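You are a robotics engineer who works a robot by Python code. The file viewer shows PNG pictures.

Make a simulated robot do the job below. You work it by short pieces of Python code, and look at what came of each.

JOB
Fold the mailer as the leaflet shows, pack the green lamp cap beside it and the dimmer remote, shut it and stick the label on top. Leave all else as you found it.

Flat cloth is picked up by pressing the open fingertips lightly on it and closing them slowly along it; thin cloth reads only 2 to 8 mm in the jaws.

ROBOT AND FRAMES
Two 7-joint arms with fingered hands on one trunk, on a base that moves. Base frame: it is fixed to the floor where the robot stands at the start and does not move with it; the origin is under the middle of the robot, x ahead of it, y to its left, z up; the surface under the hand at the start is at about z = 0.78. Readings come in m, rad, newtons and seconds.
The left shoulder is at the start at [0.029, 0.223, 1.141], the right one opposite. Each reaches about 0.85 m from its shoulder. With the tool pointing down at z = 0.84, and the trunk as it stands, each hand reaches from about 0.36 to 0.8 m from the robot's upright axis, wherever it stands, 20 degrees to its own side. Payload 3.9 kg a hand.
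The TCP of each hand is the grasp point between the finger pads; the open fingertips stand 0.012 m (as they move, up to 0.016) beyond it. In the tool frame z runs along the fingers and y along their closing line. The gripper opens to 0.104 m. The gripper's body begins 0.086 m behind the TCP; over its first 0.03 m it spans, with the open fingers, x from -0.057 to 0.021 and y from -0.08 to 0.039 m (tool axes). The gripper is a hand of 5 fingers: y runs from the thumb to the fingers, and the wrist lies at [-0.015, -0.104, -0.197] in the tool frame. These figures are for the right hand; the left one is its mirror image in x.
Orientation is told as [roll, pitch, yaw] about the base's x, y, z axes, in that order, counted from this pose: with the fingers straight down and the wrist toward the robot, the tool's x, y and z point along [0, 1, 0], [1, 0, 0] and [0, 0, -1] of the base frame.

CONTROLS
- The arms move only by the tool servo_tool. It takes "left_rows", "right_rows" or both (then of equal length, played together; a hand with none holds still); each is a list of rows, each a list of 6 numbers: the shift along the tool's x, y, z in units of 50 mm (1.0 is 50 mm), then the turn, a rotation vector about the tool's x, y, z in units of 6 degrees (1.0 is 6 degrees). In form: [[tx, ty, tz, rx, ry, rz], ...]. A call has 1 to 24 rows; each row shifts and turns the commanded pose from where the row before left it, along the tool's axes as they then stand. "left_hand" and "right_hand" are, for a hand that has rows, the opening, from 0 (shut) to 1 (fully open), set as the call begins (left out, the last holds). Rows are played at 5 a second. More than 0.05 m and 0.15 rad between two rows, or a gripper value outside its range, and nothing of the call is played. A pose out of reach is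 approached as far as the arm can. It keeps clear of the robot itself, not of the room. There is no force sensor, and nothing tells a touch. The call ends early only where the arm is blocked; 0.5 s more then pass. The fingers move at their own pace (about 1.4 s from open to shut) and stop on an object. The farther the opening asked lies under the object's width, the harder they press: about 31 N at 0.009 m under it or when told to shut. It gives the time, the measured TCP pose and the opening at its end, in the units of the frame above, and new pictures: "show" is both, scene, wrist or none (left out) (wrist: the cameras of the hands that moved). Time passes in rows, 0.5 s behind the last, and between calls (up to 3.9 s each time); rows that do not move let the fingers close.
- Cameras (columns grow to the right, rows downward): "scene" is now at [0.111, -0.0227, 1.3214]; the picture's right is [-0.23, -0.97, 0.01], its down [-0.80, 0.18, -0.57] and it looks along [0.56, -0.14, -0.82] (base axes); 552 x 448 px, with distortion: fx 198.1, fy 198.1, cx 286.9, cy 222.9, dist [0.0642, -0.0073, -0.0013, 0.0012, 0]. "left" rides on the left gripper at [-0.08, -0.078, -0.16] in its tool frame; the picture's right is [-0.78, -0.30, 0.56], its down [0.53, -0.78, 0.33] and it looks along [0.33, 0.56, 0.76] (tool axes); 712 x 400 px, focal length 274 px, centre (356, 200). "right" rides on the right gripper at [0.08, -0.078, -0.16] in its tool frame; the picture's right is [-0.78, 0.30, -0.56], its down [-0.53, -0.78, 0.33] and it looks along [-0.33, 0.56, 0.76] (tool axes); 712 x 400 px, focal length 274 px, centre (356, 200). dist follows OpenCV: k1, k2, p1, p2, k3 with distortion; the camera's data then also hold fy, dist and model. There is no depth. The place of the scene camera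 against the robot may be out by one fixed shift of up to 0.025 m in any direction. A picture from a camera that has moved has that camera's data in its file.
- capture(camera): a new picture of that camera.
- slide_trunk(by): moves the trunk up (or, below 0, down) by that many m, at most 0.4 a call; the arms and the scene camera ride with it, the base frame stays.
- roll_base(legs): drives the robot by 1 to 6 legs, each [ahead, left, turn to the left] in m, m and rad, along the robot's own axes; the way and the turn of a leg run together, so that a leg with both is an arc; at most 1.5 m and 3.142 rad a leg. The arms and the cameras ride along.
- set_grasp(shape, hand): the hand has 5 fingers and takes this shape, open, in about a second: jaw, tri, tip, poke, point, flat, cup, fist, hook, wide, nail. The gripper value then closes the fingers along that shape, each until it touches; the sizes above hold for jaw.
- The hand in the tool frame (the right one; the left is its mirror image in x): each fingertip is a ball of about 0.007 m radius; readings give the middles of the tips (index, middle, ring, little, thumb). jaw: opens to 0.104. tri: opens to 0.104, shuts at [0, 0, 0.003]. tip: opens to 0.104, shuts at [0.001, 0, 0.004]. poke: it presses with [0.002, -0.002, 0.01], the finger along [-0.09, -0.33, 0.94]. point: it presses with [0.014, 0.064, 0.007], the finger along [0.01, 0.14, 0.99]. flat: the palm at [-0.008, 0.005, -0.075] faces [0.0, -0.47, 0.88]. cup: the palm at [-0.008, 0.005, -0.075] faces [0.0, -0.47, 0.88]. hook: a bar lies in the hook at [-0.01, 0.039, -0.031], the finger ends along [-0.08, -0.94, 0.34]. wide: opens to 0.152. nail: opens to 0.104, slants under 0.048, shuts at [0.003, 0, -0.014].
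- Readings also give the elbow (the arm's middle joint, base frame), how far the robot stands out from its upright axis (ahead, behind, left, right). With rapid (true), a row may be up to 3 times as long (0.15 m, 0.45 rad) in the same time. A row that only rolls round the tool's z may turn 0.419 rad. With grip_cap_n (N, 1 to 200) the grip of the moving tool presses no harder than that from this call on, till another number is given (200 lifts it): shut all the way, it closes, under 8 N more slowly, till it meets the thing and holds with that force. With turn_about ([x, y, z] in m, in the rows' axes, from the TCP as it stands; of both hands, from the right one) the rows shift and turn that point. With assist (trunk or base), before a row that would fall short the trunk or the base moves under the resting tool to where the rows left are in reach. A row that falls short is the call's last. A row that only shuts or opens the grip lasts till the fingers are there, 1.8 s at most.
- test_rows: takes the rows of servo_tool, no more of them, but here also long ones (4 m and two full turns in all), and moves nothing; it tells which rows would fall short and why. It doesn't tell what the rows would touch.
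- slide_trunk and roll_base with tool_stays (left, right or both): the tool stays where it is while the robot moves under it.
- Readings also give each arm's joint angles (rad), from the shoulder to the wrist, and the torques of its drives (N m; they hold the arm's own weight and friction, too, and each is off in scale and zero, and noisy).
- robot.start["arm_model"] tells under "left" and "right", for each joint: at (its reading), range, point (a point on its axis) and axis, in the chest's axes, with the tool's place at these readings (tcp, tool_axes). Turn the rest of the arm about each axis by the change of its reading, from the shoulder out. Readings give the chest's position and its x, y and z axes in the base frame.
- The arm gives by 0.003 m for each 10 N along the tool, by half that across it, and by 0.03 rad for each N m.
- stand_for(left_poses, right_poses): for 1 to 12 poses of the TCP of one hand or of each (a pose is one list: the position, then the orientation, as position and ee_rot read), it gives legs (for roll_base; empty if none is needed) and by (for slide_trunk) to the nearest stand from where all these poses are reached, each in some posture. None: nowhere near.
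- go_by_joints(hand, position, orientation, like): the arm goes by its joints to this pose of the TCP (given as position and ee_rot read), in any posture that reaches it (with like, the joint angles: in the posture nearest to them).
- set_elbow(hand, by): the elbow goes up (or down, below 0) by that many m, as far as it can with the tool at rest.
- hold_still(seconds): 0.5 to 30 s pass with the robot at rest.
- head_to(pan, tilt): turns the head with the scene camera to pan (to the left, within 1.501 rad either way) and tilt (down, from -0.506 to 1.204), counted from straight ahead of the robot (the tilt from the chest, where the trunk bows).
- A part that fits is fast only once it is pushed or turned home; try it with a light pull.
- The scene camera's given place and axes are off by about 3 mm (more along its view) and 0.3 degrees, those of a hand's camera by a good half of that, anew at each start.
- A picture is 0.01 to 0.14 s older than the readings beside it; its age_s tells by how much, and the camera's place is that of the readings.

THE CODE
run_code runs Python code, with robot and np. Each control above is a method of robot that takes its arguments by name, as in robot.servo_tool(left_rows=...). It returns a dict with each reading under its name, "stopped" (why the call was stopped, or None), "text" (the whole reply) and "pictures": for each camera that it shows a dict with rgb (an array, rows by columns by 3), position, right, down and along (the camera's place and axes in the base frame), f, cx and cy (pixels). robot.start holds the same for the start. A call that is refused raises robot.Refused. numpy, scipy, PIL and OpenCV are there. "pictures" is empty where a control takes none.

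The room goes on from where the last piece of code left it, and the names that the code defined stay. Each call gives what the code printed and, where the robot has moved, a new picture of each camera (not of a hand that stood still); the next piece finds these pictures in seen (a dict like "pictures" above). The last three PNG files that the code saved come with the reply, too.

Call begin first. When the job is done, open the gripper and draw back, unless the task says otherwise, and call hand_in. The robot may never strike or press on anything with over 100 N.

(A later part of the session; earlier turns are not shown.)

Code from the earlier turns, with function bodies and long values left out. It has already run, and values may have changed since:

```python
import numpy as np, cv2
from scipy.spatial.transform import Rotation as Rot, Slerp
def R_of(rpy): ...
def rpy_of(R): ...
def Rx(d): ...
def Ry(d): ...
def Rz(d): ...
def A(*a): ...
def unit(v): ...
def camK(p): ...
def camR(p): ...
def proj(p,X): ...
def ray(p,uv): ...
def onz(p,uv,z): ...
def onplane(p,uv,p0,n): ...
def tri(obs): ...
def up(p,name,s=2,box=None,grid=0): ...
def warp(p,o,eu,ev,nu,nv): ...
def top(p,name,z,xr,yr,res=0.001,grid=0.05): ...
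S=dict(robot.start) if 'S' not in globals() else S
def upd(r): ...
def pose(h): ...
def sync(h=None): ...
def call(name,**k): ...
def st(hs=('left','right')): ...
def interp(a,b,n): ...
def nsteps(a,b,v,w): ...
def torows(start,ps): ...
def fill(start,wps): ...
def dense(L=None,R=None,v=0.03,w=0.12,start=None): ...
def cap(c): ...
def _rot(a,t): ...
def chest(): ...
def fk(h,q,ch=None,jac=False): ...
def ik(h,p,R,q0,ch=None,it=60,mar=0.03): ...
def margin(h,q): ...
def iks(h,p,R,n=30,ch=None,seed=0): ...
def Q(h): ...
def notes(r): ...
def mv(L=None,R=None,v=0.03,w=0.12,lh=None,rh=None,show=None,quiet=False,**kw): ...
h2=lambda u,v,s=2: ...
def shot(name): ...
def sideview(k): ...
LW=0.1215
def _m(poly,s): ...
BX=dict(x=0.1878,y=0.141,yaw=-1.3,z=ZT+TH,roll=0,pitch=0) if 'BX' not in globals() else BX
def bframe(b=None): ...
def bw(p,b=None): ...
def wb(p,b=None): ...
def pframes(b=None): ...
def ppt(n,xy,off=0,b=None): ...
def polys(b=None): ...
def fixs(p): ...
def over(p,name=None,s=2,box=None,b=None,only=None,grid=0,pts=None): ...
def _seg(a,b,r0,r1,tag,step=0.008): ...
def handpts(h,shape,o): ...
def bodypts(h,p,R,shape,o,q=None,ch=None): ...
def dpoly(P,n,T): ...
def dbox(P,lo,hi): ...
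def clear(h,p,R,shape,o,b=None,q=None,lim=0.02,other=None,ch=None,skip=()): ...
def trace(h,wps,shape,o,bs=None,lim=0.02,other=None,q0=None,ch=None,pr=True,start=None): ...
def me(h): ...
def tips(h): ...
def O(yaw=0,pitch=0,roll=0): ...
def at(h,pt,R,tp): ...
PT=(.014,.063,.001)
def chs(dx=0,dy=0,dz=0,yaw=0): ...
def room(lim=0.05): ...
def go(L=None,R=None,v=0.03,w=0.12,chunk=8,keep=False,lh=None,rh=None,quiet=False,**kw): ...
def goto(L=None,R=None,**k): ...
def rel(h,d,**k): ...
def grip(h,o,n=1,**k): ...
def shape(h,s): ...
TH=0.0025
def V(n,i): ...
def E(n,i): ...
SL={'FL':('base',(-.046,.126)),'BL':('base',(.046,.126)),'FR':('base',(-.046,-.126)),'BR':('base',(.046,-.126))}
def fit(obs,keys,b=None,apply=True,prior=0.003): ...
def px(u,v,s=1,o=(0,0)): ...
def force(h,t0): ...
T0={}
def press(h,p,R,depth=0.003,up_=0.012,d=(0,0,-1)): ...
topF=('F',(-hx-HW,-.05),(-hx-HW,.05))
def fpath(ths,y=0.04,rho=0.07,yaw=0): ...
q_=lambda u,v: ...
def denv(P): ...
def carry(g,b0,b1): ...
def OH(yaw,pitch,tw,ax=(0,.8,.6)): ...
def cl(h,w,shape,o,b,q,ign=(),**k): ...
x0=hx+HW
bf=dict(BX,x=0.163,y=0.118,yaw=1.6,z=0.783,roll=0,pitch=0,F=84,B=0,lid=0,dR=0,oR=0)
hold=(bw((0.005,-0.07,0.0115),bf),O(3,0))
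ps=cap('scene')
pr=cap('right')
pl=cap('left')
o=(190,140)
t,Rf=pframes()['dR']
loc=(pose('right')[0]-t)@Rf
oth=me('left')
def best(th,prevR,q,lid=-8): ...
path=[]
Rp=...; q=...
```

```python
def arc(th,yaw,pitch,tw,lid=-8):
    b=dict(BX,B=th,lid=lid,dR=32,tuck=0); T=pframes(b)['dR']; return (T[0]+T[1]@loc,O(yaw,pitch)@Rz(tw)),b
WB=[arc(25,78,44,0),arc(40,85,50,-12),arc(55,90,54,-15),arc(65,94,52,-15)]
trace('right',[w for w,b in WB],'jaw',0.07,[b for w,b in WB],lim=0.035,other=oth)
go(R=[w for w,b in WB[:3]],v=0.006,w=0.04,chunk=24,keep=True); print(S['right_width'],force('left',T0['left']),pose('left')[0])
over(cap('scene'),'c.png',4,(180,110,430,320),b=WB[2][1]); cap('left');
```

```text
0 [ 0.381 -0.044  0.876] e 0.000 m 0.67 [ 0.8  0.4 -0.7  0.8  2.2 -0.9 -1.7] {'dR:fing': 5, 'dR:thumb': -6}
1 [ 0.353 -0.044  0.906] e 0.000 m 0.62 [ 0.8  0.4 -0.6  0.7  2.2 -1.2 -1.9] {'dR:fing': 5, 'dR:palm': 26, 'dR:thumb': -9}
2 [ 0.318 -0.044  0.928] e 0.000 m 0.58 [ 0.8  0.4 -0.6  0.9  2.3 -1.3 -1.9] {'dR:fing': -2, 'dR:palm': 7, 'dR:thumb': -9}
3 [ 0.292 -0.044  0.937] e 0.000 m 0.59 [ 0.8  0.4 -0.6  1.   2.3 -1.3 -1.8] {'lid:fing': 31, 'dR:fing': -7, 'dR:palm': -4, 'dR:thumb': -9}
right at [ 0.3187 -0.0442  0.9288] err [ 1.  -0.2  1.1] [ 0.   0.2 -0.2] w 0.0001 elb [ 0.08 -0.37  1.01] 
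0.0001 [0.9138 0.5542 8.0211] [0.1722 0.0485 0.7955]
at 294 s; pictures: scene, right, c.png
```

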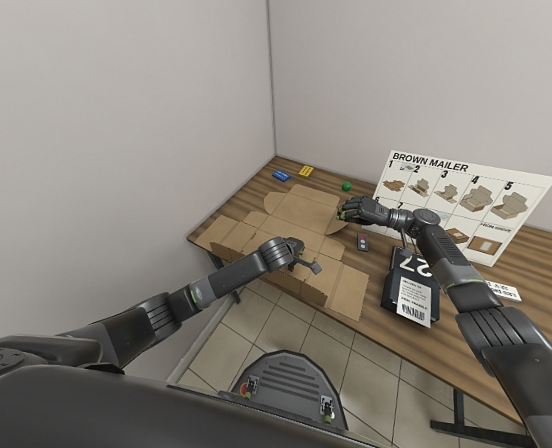

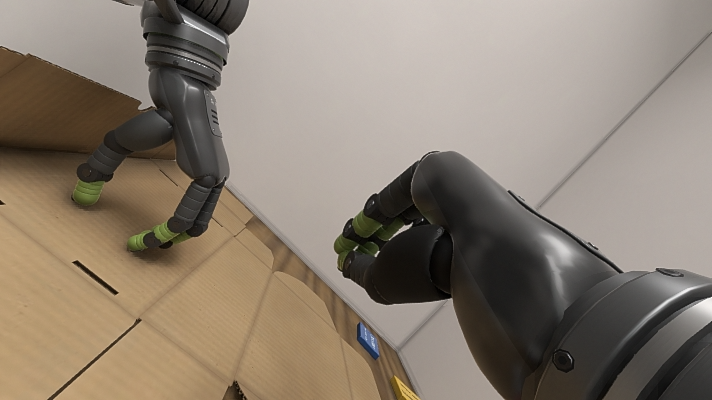

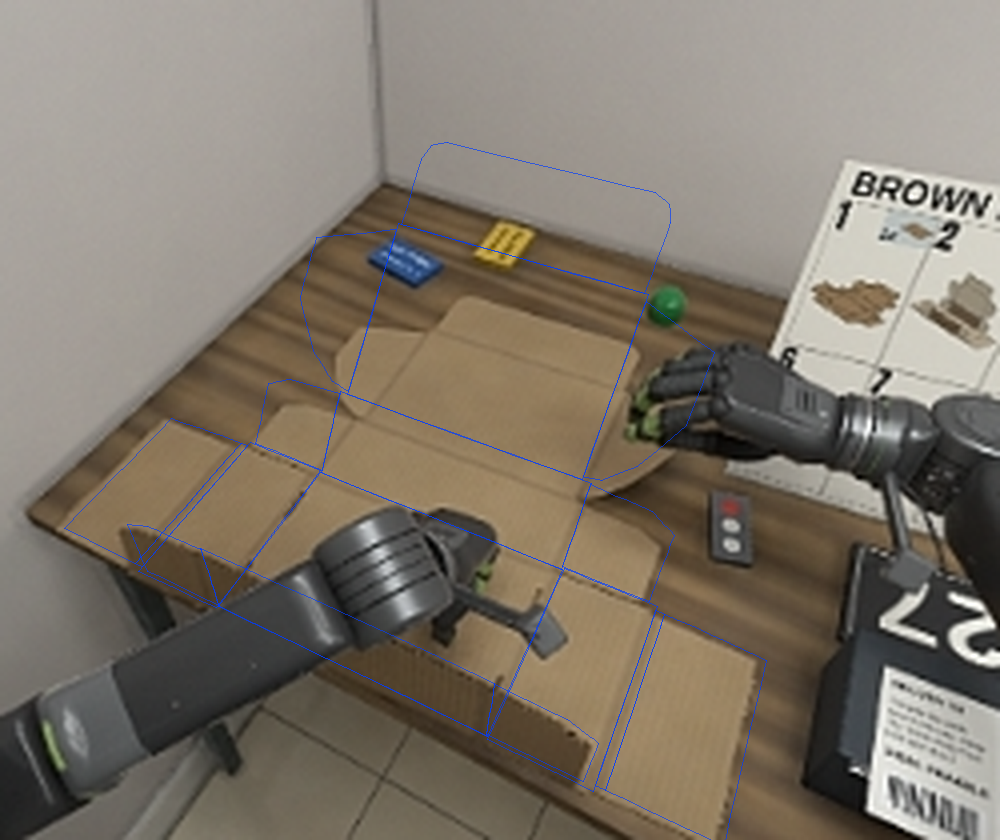

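```python
go(R=[(A(0.30,-0.10,0.95),O(62,15))],v=0.02); shape('right','flat')
ps=cap('scene'); pr=cap('right'); pl=cap('left')
over(pr,'a.png',2,b=dict(BX,B=0,lid=0,tuck=0,dR=20)); over(pl,'b.png',2,(100,0,712,300),b=dict(BX,B=0,lid=0,tuck=0,dR=20))
```

```text
right at [ 0.2989 -0.0983  0.9498] err [-1.1  1.7 -0.2] [-0.1 -0.4 -0.3] w 0.0001 elb [ 0.08 -0.5   1.1 ]
at 299 s; pictures: scene, right, a.png, b.png
```

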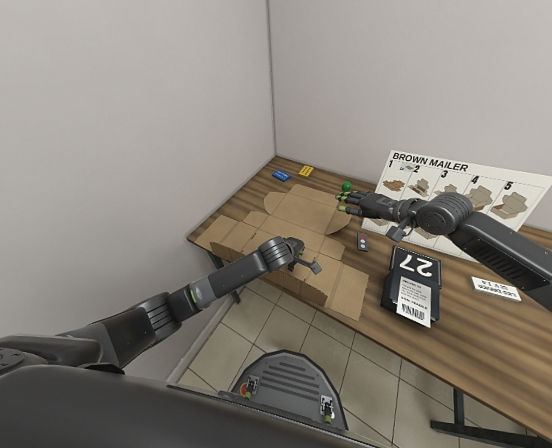

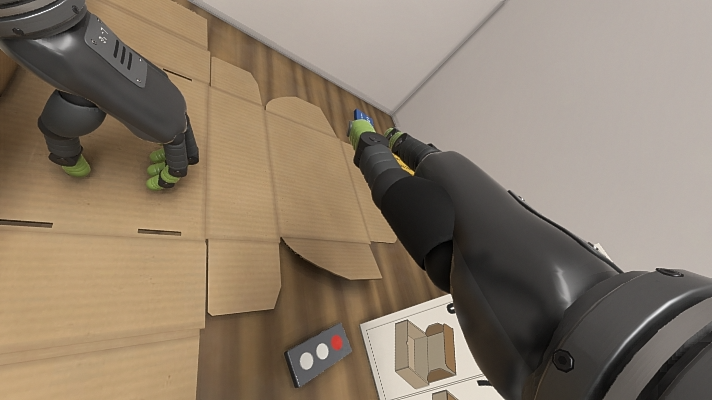

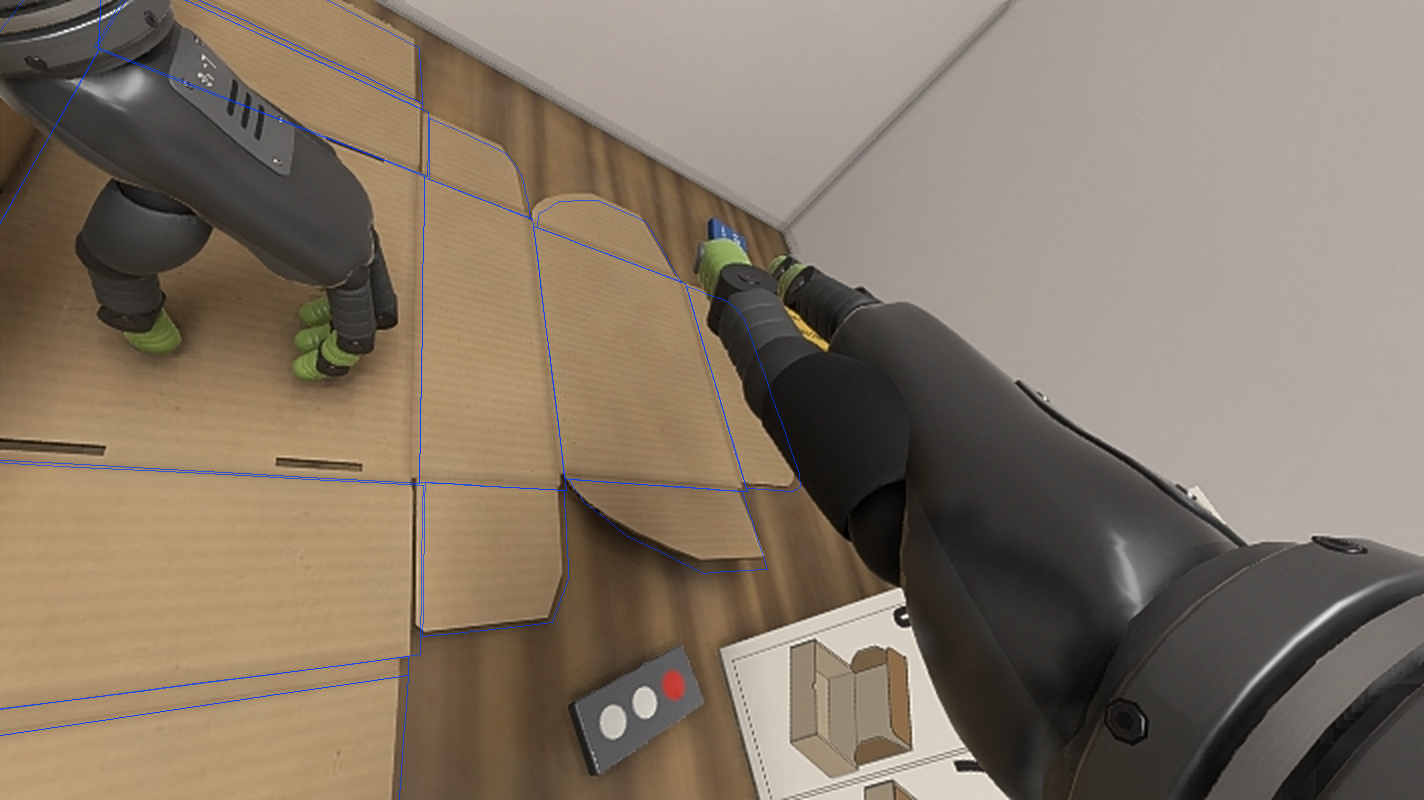

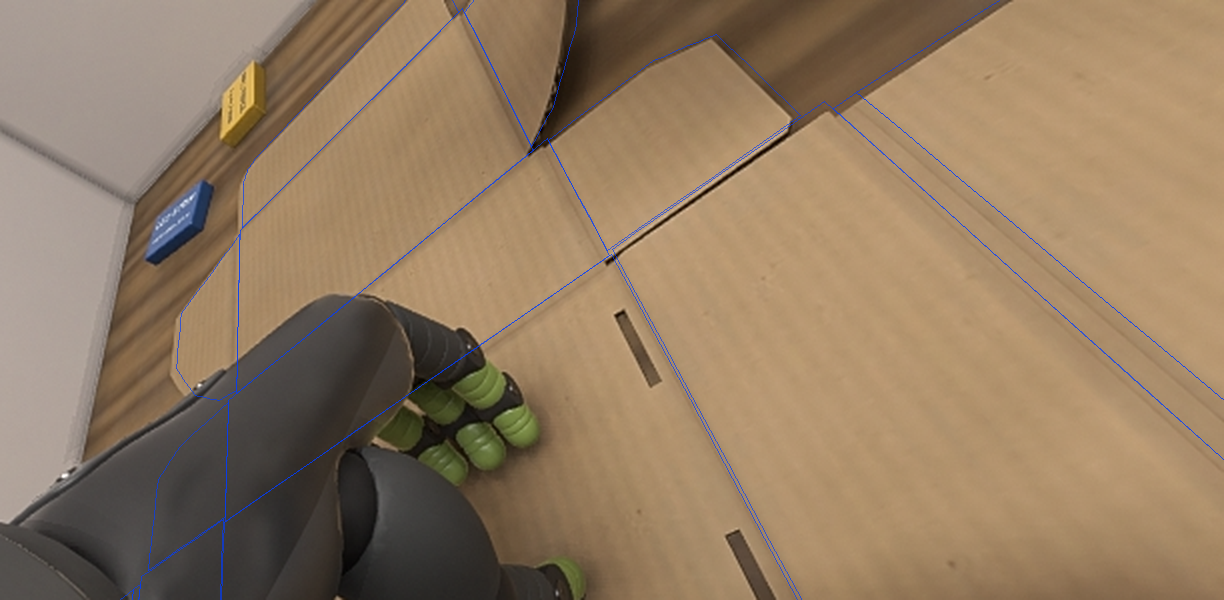

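```python
fit([(pl,SL['BR'],px(638,349,2,(100,0))),(pl,V('eBR',2),px(713,38,2,(100,0))),(pl,V('dR',0),px(529,152,2,(100,0))),(pr,SL['BR'],px(319,465,2)),(pr,V('dR',0),px(564,476,2)),(pr,V('dR',3),px(698,559,2)),(pr,V('dR',4),px(763,557,2)),(pr,V('lid',1),px(740,487,2)),(pr,V('dL',0),px(533,220,2)),(pr,V('eBR',2),px(549,617,2)),(pr,V('dL',4),px(640,214,2))],['x','y','yaw','B','lid','dR'],dict(BX,B=2,lid=0,tuck=0,dR=25))
BX['tuck']=0
FAX=unit((0.006,0.037,0.071))
def OP(yaw,pitch,tw): return O(yaw,pitch)@_rot(FAX,np.radians(tw))
def search(h,pts_bs,yaws,pitches,tws,ign,q,prevR=None,shape_='point',tp=PT,maxrot=25,other=None,cap_=25,OF=None,o=0,ch=None):
    OF=OF or OP; out=[]
    for yaw in yaws:
      for pitch in pitches:
        for tw in tws:
            R=OF(yaw,pitch,tw); dr=0 if prevR is None else np.degrees(np.linalg.norm(Rot.from_matrix(R@prevR.T).as_rotvec()))
            if dr>maxrot: continue
            qq=q; c={}; ok=True
            for pt,b in pts_bs:
                w=at(h,pt,R,tp); qq,e=ik(h,*w,qq,ch)
                if e>1e-3 or margin(h,qq)<0.12: ok=False; break
                for k,v in clear(h,*w,shape_,o,b,qq,0.04,other,ch).items():
                    if not any(k.startswith(i) for i in ign): c[k]=min(v,c.get(k,99))
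            if ok: out.append((min(list(c.values())+[cap_])-dr*0.1,(yaw,pitch,tw),qq,w,dict(sorted(c.items(),key=lambda x:x[1])[:6])))
    out.sort(key=lambda x:-x[0]); return out
ta=ppt('lid',(x0+0.04,-LW-0.075),0); ta[2]=0.793; tb=ppt('lid',(x0+0.04,-LW+0.012),0); tb[2]=0.793
res=search('right',[(ta,BX),(tb,dict(BX,B=8,lid=0))],(70,80,90),(20,26,32),(-30,-15,0,15,30),('table:fing','lid:fing','dR:fing'),Q('right'),other=oth)
for r_ in res[:8]: print(r_[1],r_[2].round(1),r_[4])
```

```text
fit {'x': 0.161, 'y': 0.1174, 'yaw': 0.4, 'B': 1.6, 'lid': -2.7, 'dR': 23.8} res px [1.  0.6 1.1 0.3 2.  2.6 1.4 0.4 1.3 1.9 1.2]
(70, 20, -15) [ 0.9  0.4 -1.   0.8  2.  -0.7 -1.6] {'dR:curl': -9, 'dR:thumb': -9, 'block:cam': -3, 'remote:thumb': 1, 'dR:palm': 10, 'table:thumb': 12}
(70, 20, 0) [ 0.8  0.4 -1.1  0.9  1.9 -0.6 -1.2] {'dR:curl': -10, 'dR:thumb': -7, 'dR:palm': -1, 'remote:thumb': 2, 'remote:curl': 8, 'table:thumb': 12}
(70, 20, 30) [ 0.8  0.5 -1.2  1.1  1.7 -0.4 -0.4] {'dR:curl': -10, 'remote:curl': -7, 'dR:thumb': -6, 'dR:palm': -4, 'table:curl': 4, 'eBR:thumb': 7}
(70, 26, 0) [ 0.8  0.4 -0.9  0.8  2.  -0.6 -1.5] {'dR:curl': -10, 'dR:palm': -9, 'dR:thumb': -8, 'block:cam': -7, 'remote:thumb': -4, 'remote:curl': 0}
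(70, 26, 15) [ 0.7  0.4 -1.   0.9  2.  -0.5 -1.1] {'dR:curl': -10, 'remote:curl': -9, 'dR:thumb': -8, 'dR:palm': -7, 'remote:thumb': -1, 'table:curl': 1}
(80, 20, -15) [ 1.   0.2 -0.9  0.3  2.1 -1.  -2. ] {'dR:curl': -10, 'dR:thumb': -8, 'block:cam': 1, 'remote:thumb': 1, 'dR:palm': 9, 'table:thumb': 12}
(80, 20, 0) [ 0.9  0.3 -1.   0.5  2.  -0.9 -1.6] {'dR:curl': -10, 'dR:thumb': -8, 'dR:palm': -1, 'remote:thumb': 2, 'remote:curl': 8, 'table:thumb': 12}
(80, 26, 0) [ 0.9  0.2 -0.9  0.4  2.1 -0.9 -1.8] {'dR:palm': -10, 'dR:curl': -10, 'block:cam': -7, 'dR:thumb': -6, 'remote:thumb': -4, 'remote:curl': 0}
at 299 s; pictures: none, as the robot has not moved
```

```python
FI=(0.0127,0.096,-0.024)
for dx in (0.05,0.065):
    tb=ppt('lid',(x0+dx,-LW+0.018),0); tb[2]=0.7925; ta=tb+A(-0.02,-0.085,0)
    res=search('right',[(ta,BX),(tb,dict(BX,B=8,lid=0))],(60,68,76,84),(3,9,15),(-20,-10,0,10),('table:fing','lid:fing','dR:fing'),Q('right'),other=oth,shape_='flat',tp=FI,OF=OH)
    for r_ in res[:5]: print(dx,r_[1],r_[2].round(1),r_[4],clear('right',*r_[3],'flat',0,BX)['table:fing'])
```

```text
0.05 (60, 3, -20) [ 0.9  0.5 -1.3  1.1  1.1 -0.6 -0.5] {'dR:thumb': -4, 'B:thumb': 4, 'lid:thumb': 4, 'eBR:thumb': 5, 'dR:palm': 5, 'table:thumb': 16} 5
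0.05 (60, 3, -10) [ 0.9  0.5 -1.3  1.1  1.2 -0.6 -0.4] {'dR:palm': -4, 'dR:thumb': 1, 'lid:thumb': 5, 'B:thumb': 7, 'eBR:thumb': 8, 'remote:fing': 16} 5
0.05 (60, 3, 10) [ 0.9  0.5 -1.2  1.1  1.4 -0.6 -0.2] {'dR:palm': -4, 'remote:fing': -3, 'dR:thumb': 9, 'lid:thumb': 12, 'B:thumb': 15, 'eBR:thumb': 17} -2
0.05 (60, 9, 0) [ 0.9  0.5 -1.3  1.1  1.4 -0.5 -0.4] {'dR:palm': -4, 'dR:thumb': 0, 'remote:fing': 5, 'lid:thumb': 5, 'B:thumb': 6, 'eBR:thumb': 7} 3
0.05 (68, 3, -10) [ 1.   0.4 -1.3  1.   1.5 -0.6 -0.8] {'dR:palm': -5, 'dR:thumb': -2, 'lid:thumb': 8, 'B:thumb': 9, 'eBR:thumb': 10, 'remote:thumb': 16} 5
0.065 (60, 3, -20) [ 1.   0.4 -1.3  1.   1.2 -0.6 -0.5] {'dR:thumb': -6, 'dR:palm': 2, 'lid:thumb': 3, 'remote:thumb': 14, 'table:thumb': 16, 'B:thumb': 16} 5
0.065 (60, 3, -10) [ 1.   0.4 -1.3  1.   1.3 -0.6 -0.5] {'dR:palm': -7, 'dR:thumb': -1, 'lid:thumb': 4, 'leaflet:fing': 14, 'remote:fing': 16, 'B:thumb': 17} 5
0.065 (60, 15, 10) [ 0.8  0.4 -1.2  0.9  1.8 -0.4 -0.8] {'block:wrist': -7, 'dR:palm': -7, 'dR:thumb': -7, 'remote:fing': -5, 'lid:thumb': 3, 'leaflet:fing': 7} -2
0.065 (68, 3, -10) [ 1.   0.4 -1.2  0.9  1.5 -0.7 -0.9] {'dR:palm': -7, 'dR:thumb': -4, 'lid:thumb': 7, 'leaflet:fing': 13, 'remote:thumb': 16, 'remote:fing': 18} 5
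0.065 (68, 3, -20) [ 1.   0.4 -1.3  0.9  1.5 -0.6 -1. ] {'dR:thumb': -8, 'dR:palm': -1, 'lid:thumb': 7, 'remote:thumb': 11, 'table:thumb': 16, 'block:cam': 19} 5
at 299 s; pictures: none, as the robot has not moved
```

```python
Rf=OH(68,4,-12); dx=0.065
tb=ppt('lid',(x0+dx,-LW+0.018),0); tb[2]=0.7925; ta=tb+A(-0.02,-0.095,0); tm=tb+A(-0.006,-0.05,0)
wp=[at('right',ta+A(0,0,0.08),Rf,FI),at('right',ta,Rf,FI),at('right',tm,Rf,FI)]
trace('right',wp,'flat',0,BX,lim=0.02,other=oth)
goto(R=wp[:1],v=0.02); goto(R=wp[1:2],v=0.012); print(tips('right'))
go(R=wp[2:],v=0.008); print(tips('right'),S['right_fingertips'])
up(cap('right'),'a.png',3,(220,0,560,240)); up(cap('scene'),'b.png',7,(290,180,420,280))
```

```text
0 [ 0.372 -0.175  0.845] e 0.000 m 0.78 [ 1.   0.8 -1.2  1.3  1.5 -0.8 -0.8] {}
1 [ 0.372 -0.175  0.765] e 0.000 m 1.06 [ 0.9  0.7 -1.2  1.1  1.6 -0.7 -1. ] {'dR:fing': -6, 'leaflet:fing': 9, 'table:fing': 5, 'table:thumb': 19, 'remote:fing': 13, 'remote:thumb': 10}
2 [ 0.386 -0.13   0.765] e 0.000 m 0.93 [ 0.9  0.5 -1.2  1.   1.6 -0.7 -1. ] {'dR:fing': -9, 'table:fing': 5, 'table:thumb': 19, 'leaflet:fing': 14, 'remote:thumb': 16, 'dR:thumb': 11}
right at [ 0.3715 -0.1752  0.8437] err [-0.9 -0.1 -1.8] [-0.2  0.   0.1] w 0.0001 elb [ 0.1  -0.47  1.09] {'right:leaflet': 47}
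right at [ 0.3725 -0.1753  0.7645] err [ 0.1 -0.2 -1. ] [ 0.2  0.1 -0.2] w 0.0001 elb [ 0.08 -0.44  1.05] {'right:leaflet': 8}
[[ 0.3817 -0.0831  0.7887]
 [ 0.4055 -0.0754  0.7939]
 [ 0.4241 -0.0896  0.7985]
 [ 0.4378 -0.1166  0.814 ]
 [ 0.3404 -0.1116  0.8071]]
right at [ 0.3855 -0.1307  0.7688] err [-0.9 -0.6  3.3] [ 0.2  0.1 -0.4] w 0.0001 elb [ 0.1  -0.41  1.05] {'right:leaflet': 27}
[[ 0.395  -0.0386  0.7931]
 [ 0.4202 -0.0317  0.7951]
 [ 0.4373 -0.0451  0.8029]
 [ 0.451  -0.0723  0.8184]
 [ 0.3536 -0.0669  0.8114]] [[0.0116, 0.0927, -0.0209], [-0.0108, 0.1061, -0.0182], [-0.032, 0.0981, -0.0229], [-0.0549, 0.0765, -0.036], [0.04, 0.0557, -0.0469]]
at 306 s; pictures: scene, right, a.png, b.png
```

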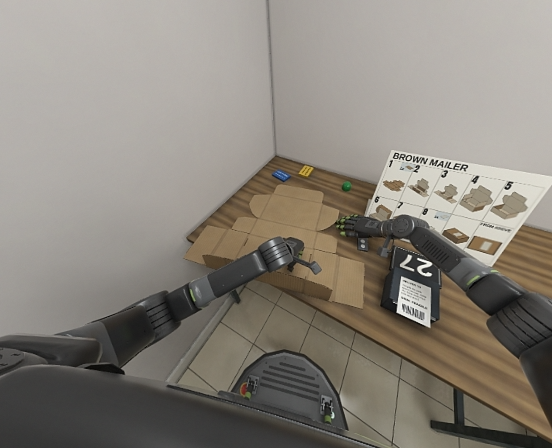

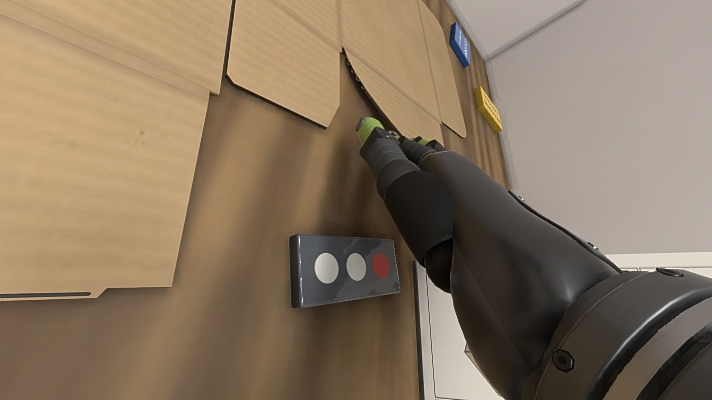

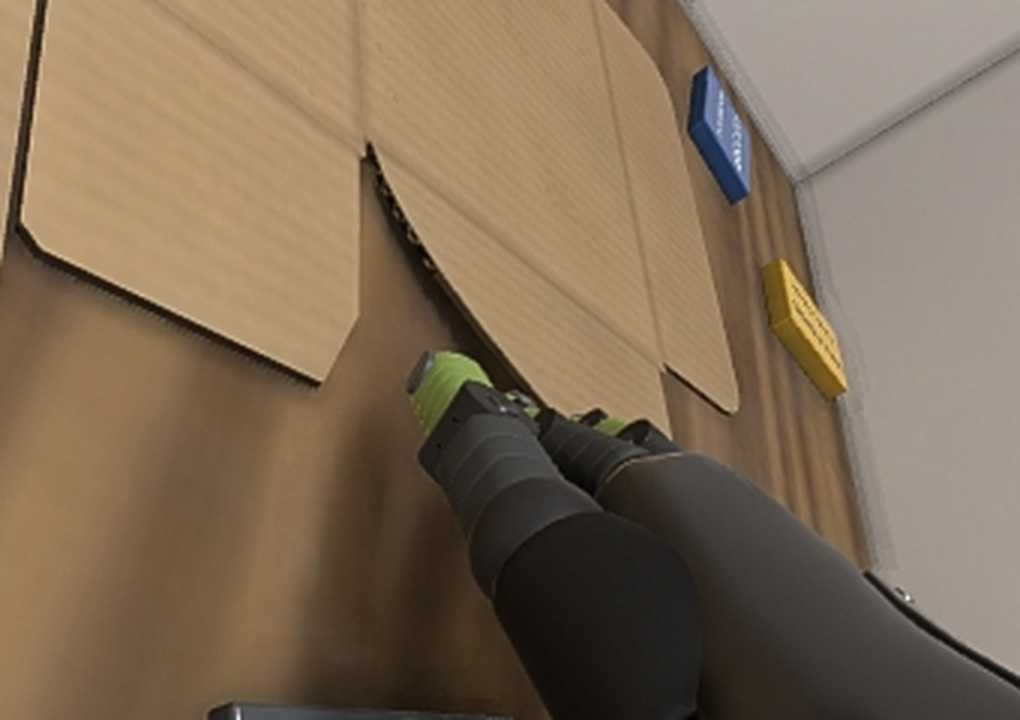

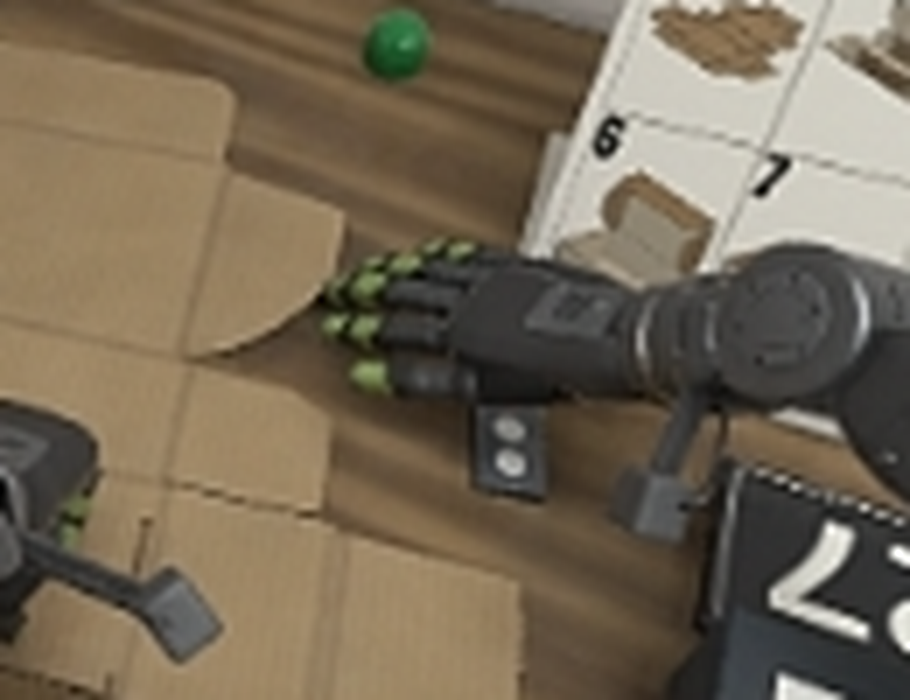

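```python
rel('right',(-0.008,-0.025,0.002),v=0.008,quiet=True)
ps=cap('scene'); pr=cap('right'); pl=cap('left')
up(pr,'a.png',2,(0,0,560,330)); up(pl,'b.png',2,(100,0,712,350))
```

```text
at 308 s; pictures: scene, right, a.png, b.png
```

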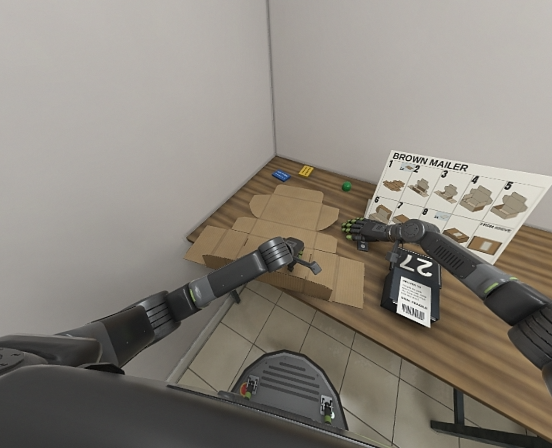

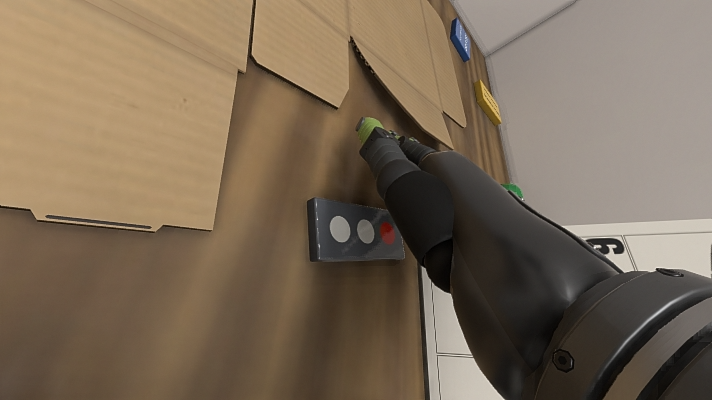

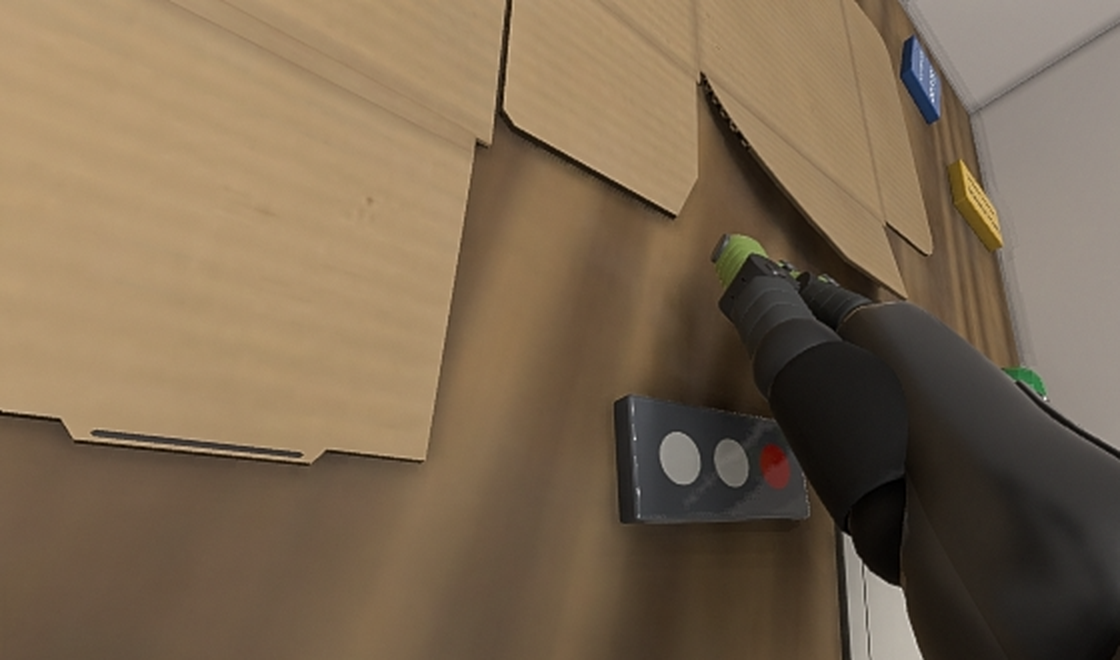

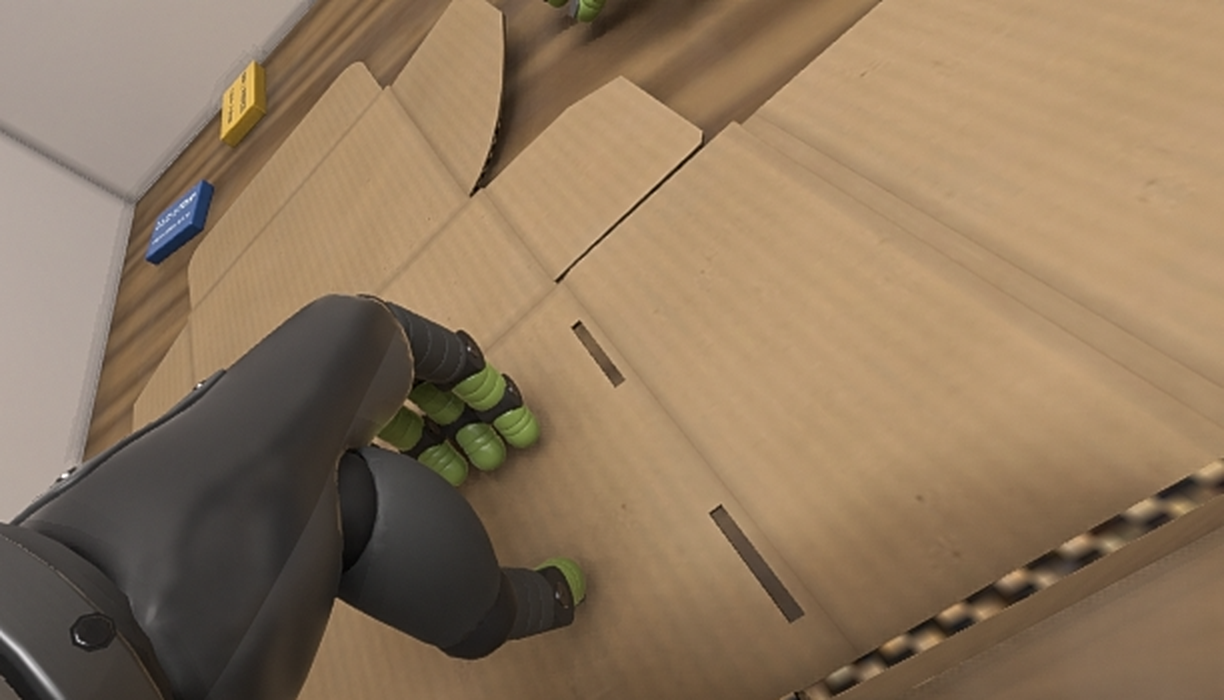

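```python
ol=(100,0)
fit([(pl,SL['BR'],px(598,353,2,ol)),(pl,SL['FR'],px(757,563,2,ol)),(pl,V('eBR',2),px(622,76,2,ol)),(pl,V('dR',0),px(471,194,2,ol)),(pl,V('dR',3),px(503,14,2,ol)),(pl,V('lid',1),px(386,87,2,ol)),(pl,topF,px(1040,560,2,ol)),
(pr,V('dR',0),px(703,73,2)),(pr,V('dR',3),px(848,260,2)),(pr,V('dR',4),px(906,298,2)),(pr,V('lid',1),px(885,222,2)),(pr,V('eBR',2),px(676,215,2)),(pr,V('iR',2),px(426,459,2))],['x','y','yaw','B','lid','dR','F'],dict(BX,yaw=10,dR=15))
print(polys()['dR'],tips('right'),polys()['iL'],sep='\n'); print(force('left',T0['left']))
```

```text
fit {'x': 0.1488, 'y': 0.1212, 'yaw': 10.8, 'B': 0.5, 'lid': -0.6, 'dR': 12.4, 'F': 93.7} res px [2.  3.3 0.9 1.9 1.  0.2 0.  1.1 0.4 0.8 0.2 1.3 0.4]
[[ 0.3452  0.035   0.7838]
 [ 0.3528  0.0165  0.788 ]
 [ 0.3809 -0.0079  0.7944]
 [ 0.4316 -0.0281  0.8008]
 [ 0.4905 -0.0169  0.8007]
 [ 0.5033  0.0651  0.7835]]
[[ 0.3882 -0.0628  0.7943]
 [ 0.4118 -0.0553  0.797 ]
 [ 0.4305 -0.0692  0.8041]
 [ 0.4442 -0.0963  0.8197]
 [ 0.3469 -0.0912  0.8126]]
[[0.0245 0.3286 0.783 ]
 [0.0102 0.4144 0.783 ]
 [0.1678 0.4445 0.783 ]
 [0.188  0.3598 0.783 ]]
[-1.6629  0.7493  8.9191]
at 308 s; pictures: none, as the robot has not moved
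```

```python
rel('left',(0,0,-0.005),keep=True,v=0.003,quiet=True); print(force('left',T0['left']),tips('left')[:,2])
Rf=OH(76,6,-5)
def atip(pt,R,i=1,h='right'): return (np.array(pt)-R@np.array(S[h+'_fingertips'][i]),R)
e0=ppt('dR',(x0+0.088,-LW-0.08),0); din=bframe()[1][:,1]; print(e0,din)
w0=atip(np.r_[(e0-din*0.02)[:2],0.7895],Rf); w1=atip(np.r_[(e0+din*0.014)[:2],0.7895],Rf)
trace('right',[w0,w1],'flat',0,BX,lim=0.02,other=oth)
print(w0[0]+np.array(S['right_fingertips'])@Rf.T)
```

```text
left at [0.1694 0.0475 0.7945] err [-0.6 -0.7 11. ] [-0.1 -0.2 -0.1] w 0.0414 elb [-0.17  0.24  0.94] {'right:leaflet': 17}
[-3.6889  2.0294 18.8189] [0.7907 0.7917 0.7932 0.8057 0.791 ]
[ 0.4433 -0.0258  0.8008] [-0.1874  0.9823  0.    ]
0 [ 0.418 -0.143  0.762] e 0.000 m 0.32 [ 1.   0.3 -1.   0.4  1.9 -0.9 -1.5] {'dR:fing': 10, 'table:fing': 6, 'leaflet:fing': -9, 'leaflet:palm': -7}
1 [ 0.412 -0.11   0.762] e 0.000 m 0.34 [ 1.   0.3 -1.   0.4  1.8 -0.9 -1.5] {'dR:fing': -8, 'table:fing': 6, 'leaflet:fing': 0, 'leaflet:palm': -3}
[[ 0.4225 -0.052   0.7915]
 [ 0.4471 -0.0455  0.7895]
 [ 0.466  -0.0555  0.7973]
 [ 0.483  -0.0822  0.8098]
 [ 0.3853 -0.0847  0.8113]]
at 309 s; pictures: scene
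```

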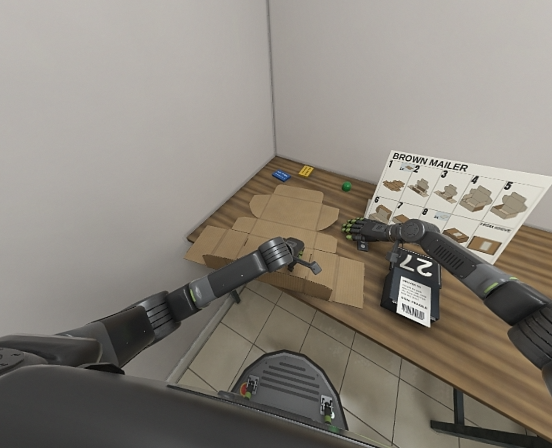

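```python
e0=ppt('dR',(x0+0.074,-LW-0.0785),0); din=A(np.cos(np.radians(72)),np.sin(np.radians(72)),0); print(e0)
for yaw,pitch,tw in ((58,6,-5),(58,10,-3),(64,6,-5)):
    Rf=OH(yaw,pitch,tw)
    w0=atip(np.r_[(e0-din*0.02)[:2],0.7885],Rf); w1=atip(np.r_[(e0+din*0.012)[:2],0.7885],Rf)
    print(yaw,pitch,tw); trace('right',[w0,w1],'flat',0,BX,lim=0.02,other=oth)
    print((w1[0]+np.array(S['right_fingertips'])@Rf.T)[:,2])
```

```text
[ 0.4293 -0.027   0.8005]
58 6 -5
0 [ 0.366 -0.13   0.761] e 0.000 m 1.00 [ 0.9  0.6 -1.2  1.1  1.4 -0.5 -0.5] {'dR:fing': 10, 'table:fing': 5, 'leaflet:fing': 17}
1 [ 0.375 -0.099  0.761] e 0.000 m 0.91 [ 0.9  0.5 -1.2  1.   1.3 -0.5 -0.5] {'dR:fing': -8, 'table:fing': 5}
[0.7905 0.7885 0.7963 0.8088 0.8103]
58 10 -3
0 [ 0.365 -0.127  0.754] e 0.000 m 1.00 [ 0.8  0.6 -1.2  1.1  1.5 -0.5 -0.6] {'dR:fing': 10, 'table:fing': 5, 'leaflet:fing': 15, 'eBR:thumb': 19, 'table:thumb': 19}
1 [ 0.374 -0.096  0.754] e 0.000 m 0.91 [ 0.9  0.5 -1.2  1.   1.4 -0.5 -0.6] {'eBR:thumb': 19, 'dR:fing': -8, 'table:fing': 5, 'table:thumb': 19}
[0.7903 0.7885 0.7952 0.8055 0.8082]
64 6 -5
0 [ 0.375 -0.135  0.761] e 0.000 m 0.97 [ 0.9  0.6 -1.2  1.   1.6 -0.6 -0.8] {'dR:fing': 10, 'table:fing': 5, 'leaflet:fing': 14}
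1 [ 0.385 -0.105  0.761] e 0.000 m 0.87 [ 0.9  0.5 -1.2  0.9  1.6 -0.6 -0.8] {'dR:fing': -8, 'table:fing': 5}
[0.7905 0.7885 0.7963 0.8088 0.8103]
at 309 s; pictures: none, as the robot has not moved
```

```python
Rf=OH(62,9,-4)
w0=atip(np.r_[(e0-din*0.02)[:2],0.7885],Rf); w1=atip(np.r_[(e0+din*0.010)[:2],0.7885],Rf)
goto(R=[w0],v=0.008); print(tips('right')[:2])
go(R=[w1],v=0.005,keep=True); print(tips('right')[:2])
pa=cap('right')
w2=atip(np.r_[(e0+A(-0.002,0.036,0))[:2],0.818],OH(66,16,-6))
go(R=[w2],v=0.005,w=0.03,keep=True,chunk=24); print(tips('right')[:2])
up(pa,'c.png',3,(320,30,520,200)); up(cap('right'),'a.png',3,(220,0,560,240)); up(cap('left'),'b.png',3,(230,0,530,150))
```

```text
right at [ 0.3701 -0.1312  0.7562] err [-1.   0.4  0.3] [-0.   0.   0.5] w 0.0001 elb [ 0.09 -0.42  1.03] {'right:leaflet': 15}
[[ 0.396  -0.0453  0.791 ]
 [ 0.4214 -0.0452  0.7887]]
right at [ 0.3805 -0.1026  0.7559] err [0.1 0.5 0. ] [ 0.1 -0.   0.5] w 0.0001 elb [ 0.09 -0.39  1.04] {'right:leaflet': 26}
[[ 0.4071 -0.0177  0.7882]
 [ 0.4303 -0.0165  0.7882]]
right at [ 0.3875 -0.0771  0.7714] err [ 0.4 -0.3 -2.5] [-0.2  0.1  0. ] w 0.096 elb [ 0.09 -0.38  1.02] {'right:leaflet': 43}
[[0.4033 0.0076 0.819 ]
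 [0.4293 0.0112 0.8208]]
at 314 s; pictures: scene, right, c.png, a.png, b.png
```

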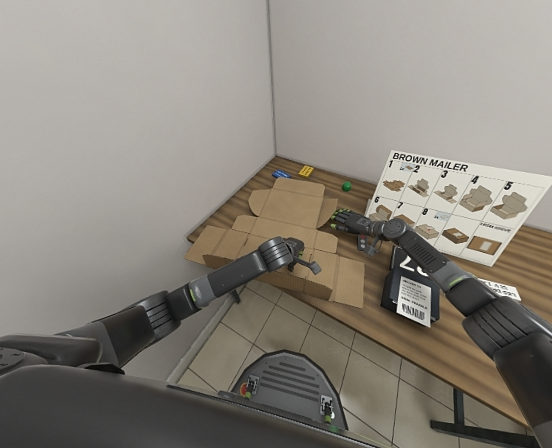

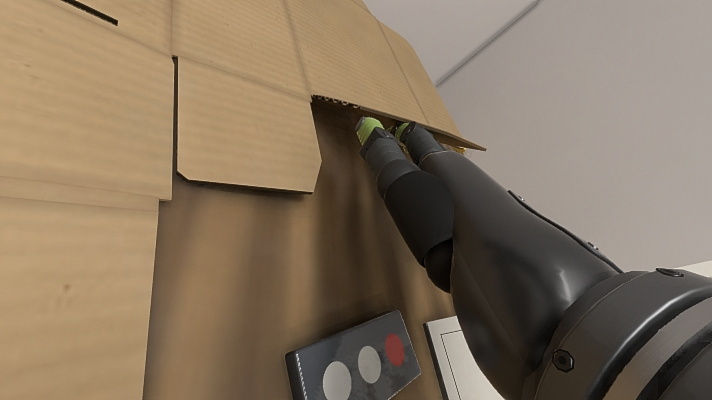

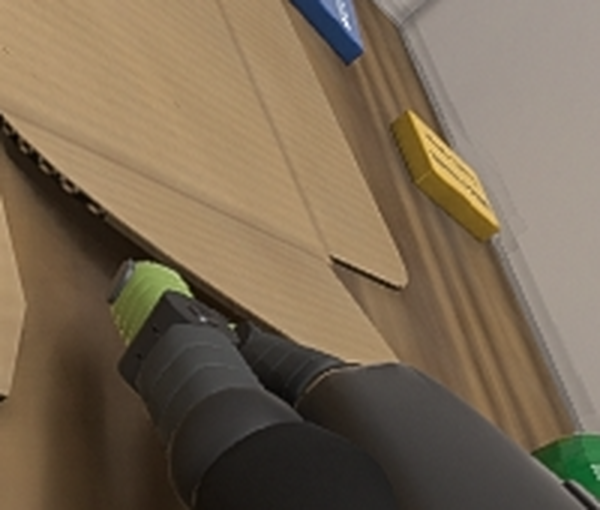

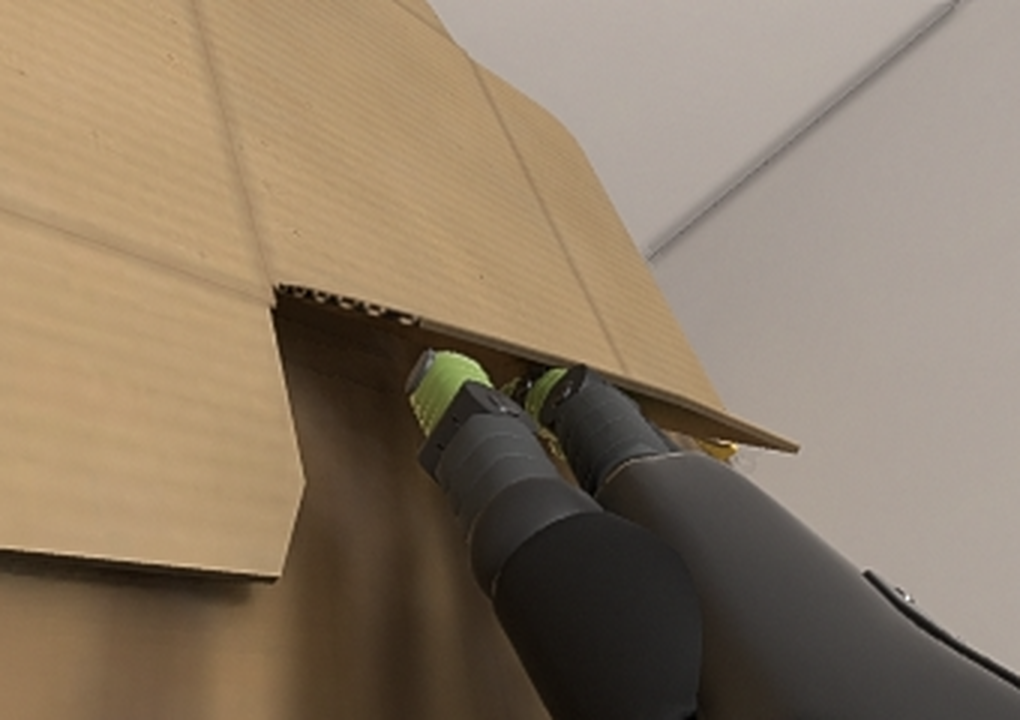

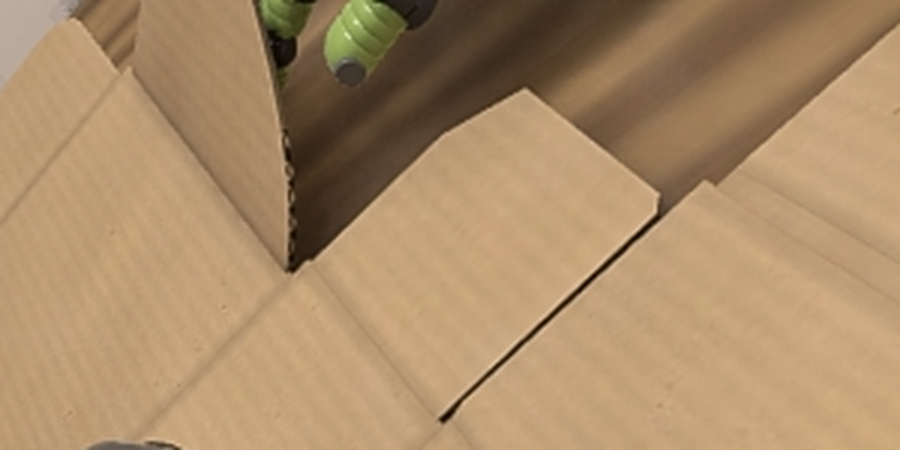

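```python
def sdist(h,w,shape_,b,names=('lid','dR','B','eBR'),tags=None):
    # signed clearance below the panels (negative: the part is on the upper side)
    P,r,t=bodypts(h,*w,shape_,0); T=pframes(b); out={}
    for n in names:
        d=dpoly(P,n,T); l=(P-T[n][0])@T[n][1]
        inside=np.abs(d+TH/2-np.abs(l[:,2]+TH/2))<1e-6
        s=np.where(inside&(l[:,2]>0)&(l[:,2]<0.06),-d,d)-r
        for tag in set(t):
            m=s[t==tag].min()
            if m<0.02: out[n+':'+tag]=round(float(m)*1000)
    return out
FMa=(-.011,.104,-.018)
def under(th,fx,dy,R,lid=0,dR=33):
    b=dict(BX,B=th,lid=lid,dR=dR); return at('right',ppt('lid',(x0+fx,-LW+dy),-0.0105,b),R,FMa),b
def srch(th,q,prevR,fxs=(0.08,0.095),dy=0.025,yaws=(66,74,82,90,98),pitches=(14,22,30,38,46),tws=(-45,-35,-25,-15,-5),n=3):
    out=[]
    for fx in fxs:
     for yaw in yaws:
      for pitch in pitches:
       for tw in tws:
        R=OH(yaw,pitch,tw); dr=np.degrees(np.linalg.norm(Rot.from_matrix(R@prevR.T).as_rotvec()))
        if dr>28: continue
        w,b=under(th,fx,dy,R); s=sdist('right',w,'flat',b); s={k:v for k,v in s.items() if k!='lid:fing'}
        if min(list(s.values())+[9])<-12: continue
        qq,e=ik('right',*w,q)
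        if e>1e-3 or margin('right',qq)<0.12: continue
        c=clear('right',*w,'flat',0,b,qq,0.03,oth,skip=('lid','dR','B','eBR'))
        out.append((min([v+10 for v in s.values()]+list(c.values())+[15])-dr*0.05,(fx,yaw,pitch,tw),qq,w,s,c))
    out.sort(key=lambda x:-x[0])
    for r_ in out[:n]: print(th,r_[1],r_[3][0].round(3),r_[2].round(1),r_[4],r_[5])
    return out
q=Q('right'); Rp=pose('right')[1]; plan=[]
for th in (16,28,40,55,70,85):
    o_=srch(th,q,Rp,n=2)
    if not o_: print(th,'none'); break
    q=o_[0][2]; Rp=o_[0][3][1]; plan.append(o_[0][3])
```

```text
16 (0.08, 74, 30, -15) [ 0.399 -0.007  0.751] [ 0.9  0.1 -0.6  0.3  2.1 -0.8 -2.1] {'lid:thumb': -5, 'dR:fing': -7, 'dR:palm': 8, 'dR:thumb': -6, 'B:thumb': 1, 'eBR:fing': 19, 'eBR:palm': 13, 'eBR:thumb': -3} {'iR:cam': 17, 'table:fing': 27, 'table:palm': 28, 'table:wrist': 23, 'table:thumb': 17, 'table:cam': 20, 'block:fore': 14, 'remote:wrist': 12}
16 (0.08, 74, 22, -15) [ 0.397 -0.016  0.763] [ 0.9  0.2 -0.9  0.6  1.9 -0.7 -1.7] {'lid:thumb': -2, 'dR:fing': -9, 'dR:palm': -3, 'dR:thumb': -9, 'B:thumb': 5, 'eBR:thumb': 6} {'table:fing': 28, 'table:thumb': 26}
28 (0.095, 74, 38, -25) [ 0.417 -0.001  0.784] [ 0.8  0.1 -0.5  0.4  2.1 -0.8 -2.4] {'lid:thumb': -4, 'dR:fing': -6, 'dR:palm': 11, 'dR:thumb': -4, 'B:thumb': 16, 'eBR:thumb': 10} {'sR:cam': 27, 'iR:cam': 7, 'table:cam': 10, 'block:fore': 10, 'remote:wrist': 27}
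28 (0.08, 82, 30, -25) [ 0.413 -0.012  0.787] [ 0.9  0.1 -0.7  0.3  2.  -0.9 -2.3] {'lid:thumb': 6, 'dR:fing': -7, 'dR:palm': 10, 'dR:thumb': -2, 'B:thumb': 10, 'eBR:thumb': 10} {}
40 (0.08, 82, 38, -35) [ 0.409 -0.007  0.812] [ 0.8  0.2 -0.6  0.6  2.1 -0.8 -2.4] {'lid:thumb': 4, 'dR:fing': -6, 'dR:palm': 14, 'dR:thumb': -1, 'B:thumb': 8, 'eBR:thumb': 9} {'iR:cam': 15, 'table:cam': 17, 'block:fore': 17}
40 (0.095, 82, 38, -35) [ 0.42  -0.005  0.822] [ 0.8  0.2 -0.6  0.5  2.1 -0.9 -2.4] {'lid:thumb': 4, 'dR:fing': -6, 'dR:palm': 14, 'dR:thumb': -1} {'iR:cam': 24, 'table:cam': 27, 'block:fore': 29}
55 (0.095, 90, 46, -45) [0.409 0.002 0.854] [ 0.8  0.1 -0.5  0.5  2.2 -1.1 -2.7] {'lid:thumb': 7, 'dR:fing': -3, 'dR:thumb': 2} {'iR:cam': 12, 'table:cam': 14, 'block:fore': 26, 'remote:cam': 25}
55 (0.08, 98, 30, -45) [ 0.412 -0.01   0.861] [ 0.9  0.2 -0.7  0.5  2.  -1.1 -2.5] {'dR:fing': -5, 'dR:thumb': 8} {}
70 (0.08, 98, 46, -45) [0.372 0.001 0.864] [ 0.8  0.2 -0.5  0.7  2.2 -1.1 -2.6] {'lid:thumb': 12, 'dR:fing': -7, 'dR:thumb': -4, 'B:thumb': 17, 'eBR:thumb': 17} {'iR:cam': 23, 'table:cam': 24, 'block:cam': 28, 'block:fore': 27}
70 (0.095, 98, 46, -45) [0.377 0.002 0.878] [ 0.8  0.2 -0.5  0.7  2.2 -1.1 -2.6] {'lid:thumb': 12, 'dR:fing': -7, 'dR:thumb': -4} {'block:cam': 30}
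85 (0.08, 98, 38, -45) [ 0.332 -0.017  0.885] [ 0.6  0.4 -0.6  1.2  2.  -0.9 -2.3] {'dR:fing': -11, 'dR:thumb': -10} {'block:cam': 13}
85 (0.095, 98, 38, -45) [ 0.333 -0.016  0.9  ] [ 0.7  0.4 -0.6  1.2  2.  -0.9 -2.2] {'dR:fing': -11, 'dR:thumb': -10} {'block:cam': 22}
at 314 s; pictures: none, as the robot has not moved
```

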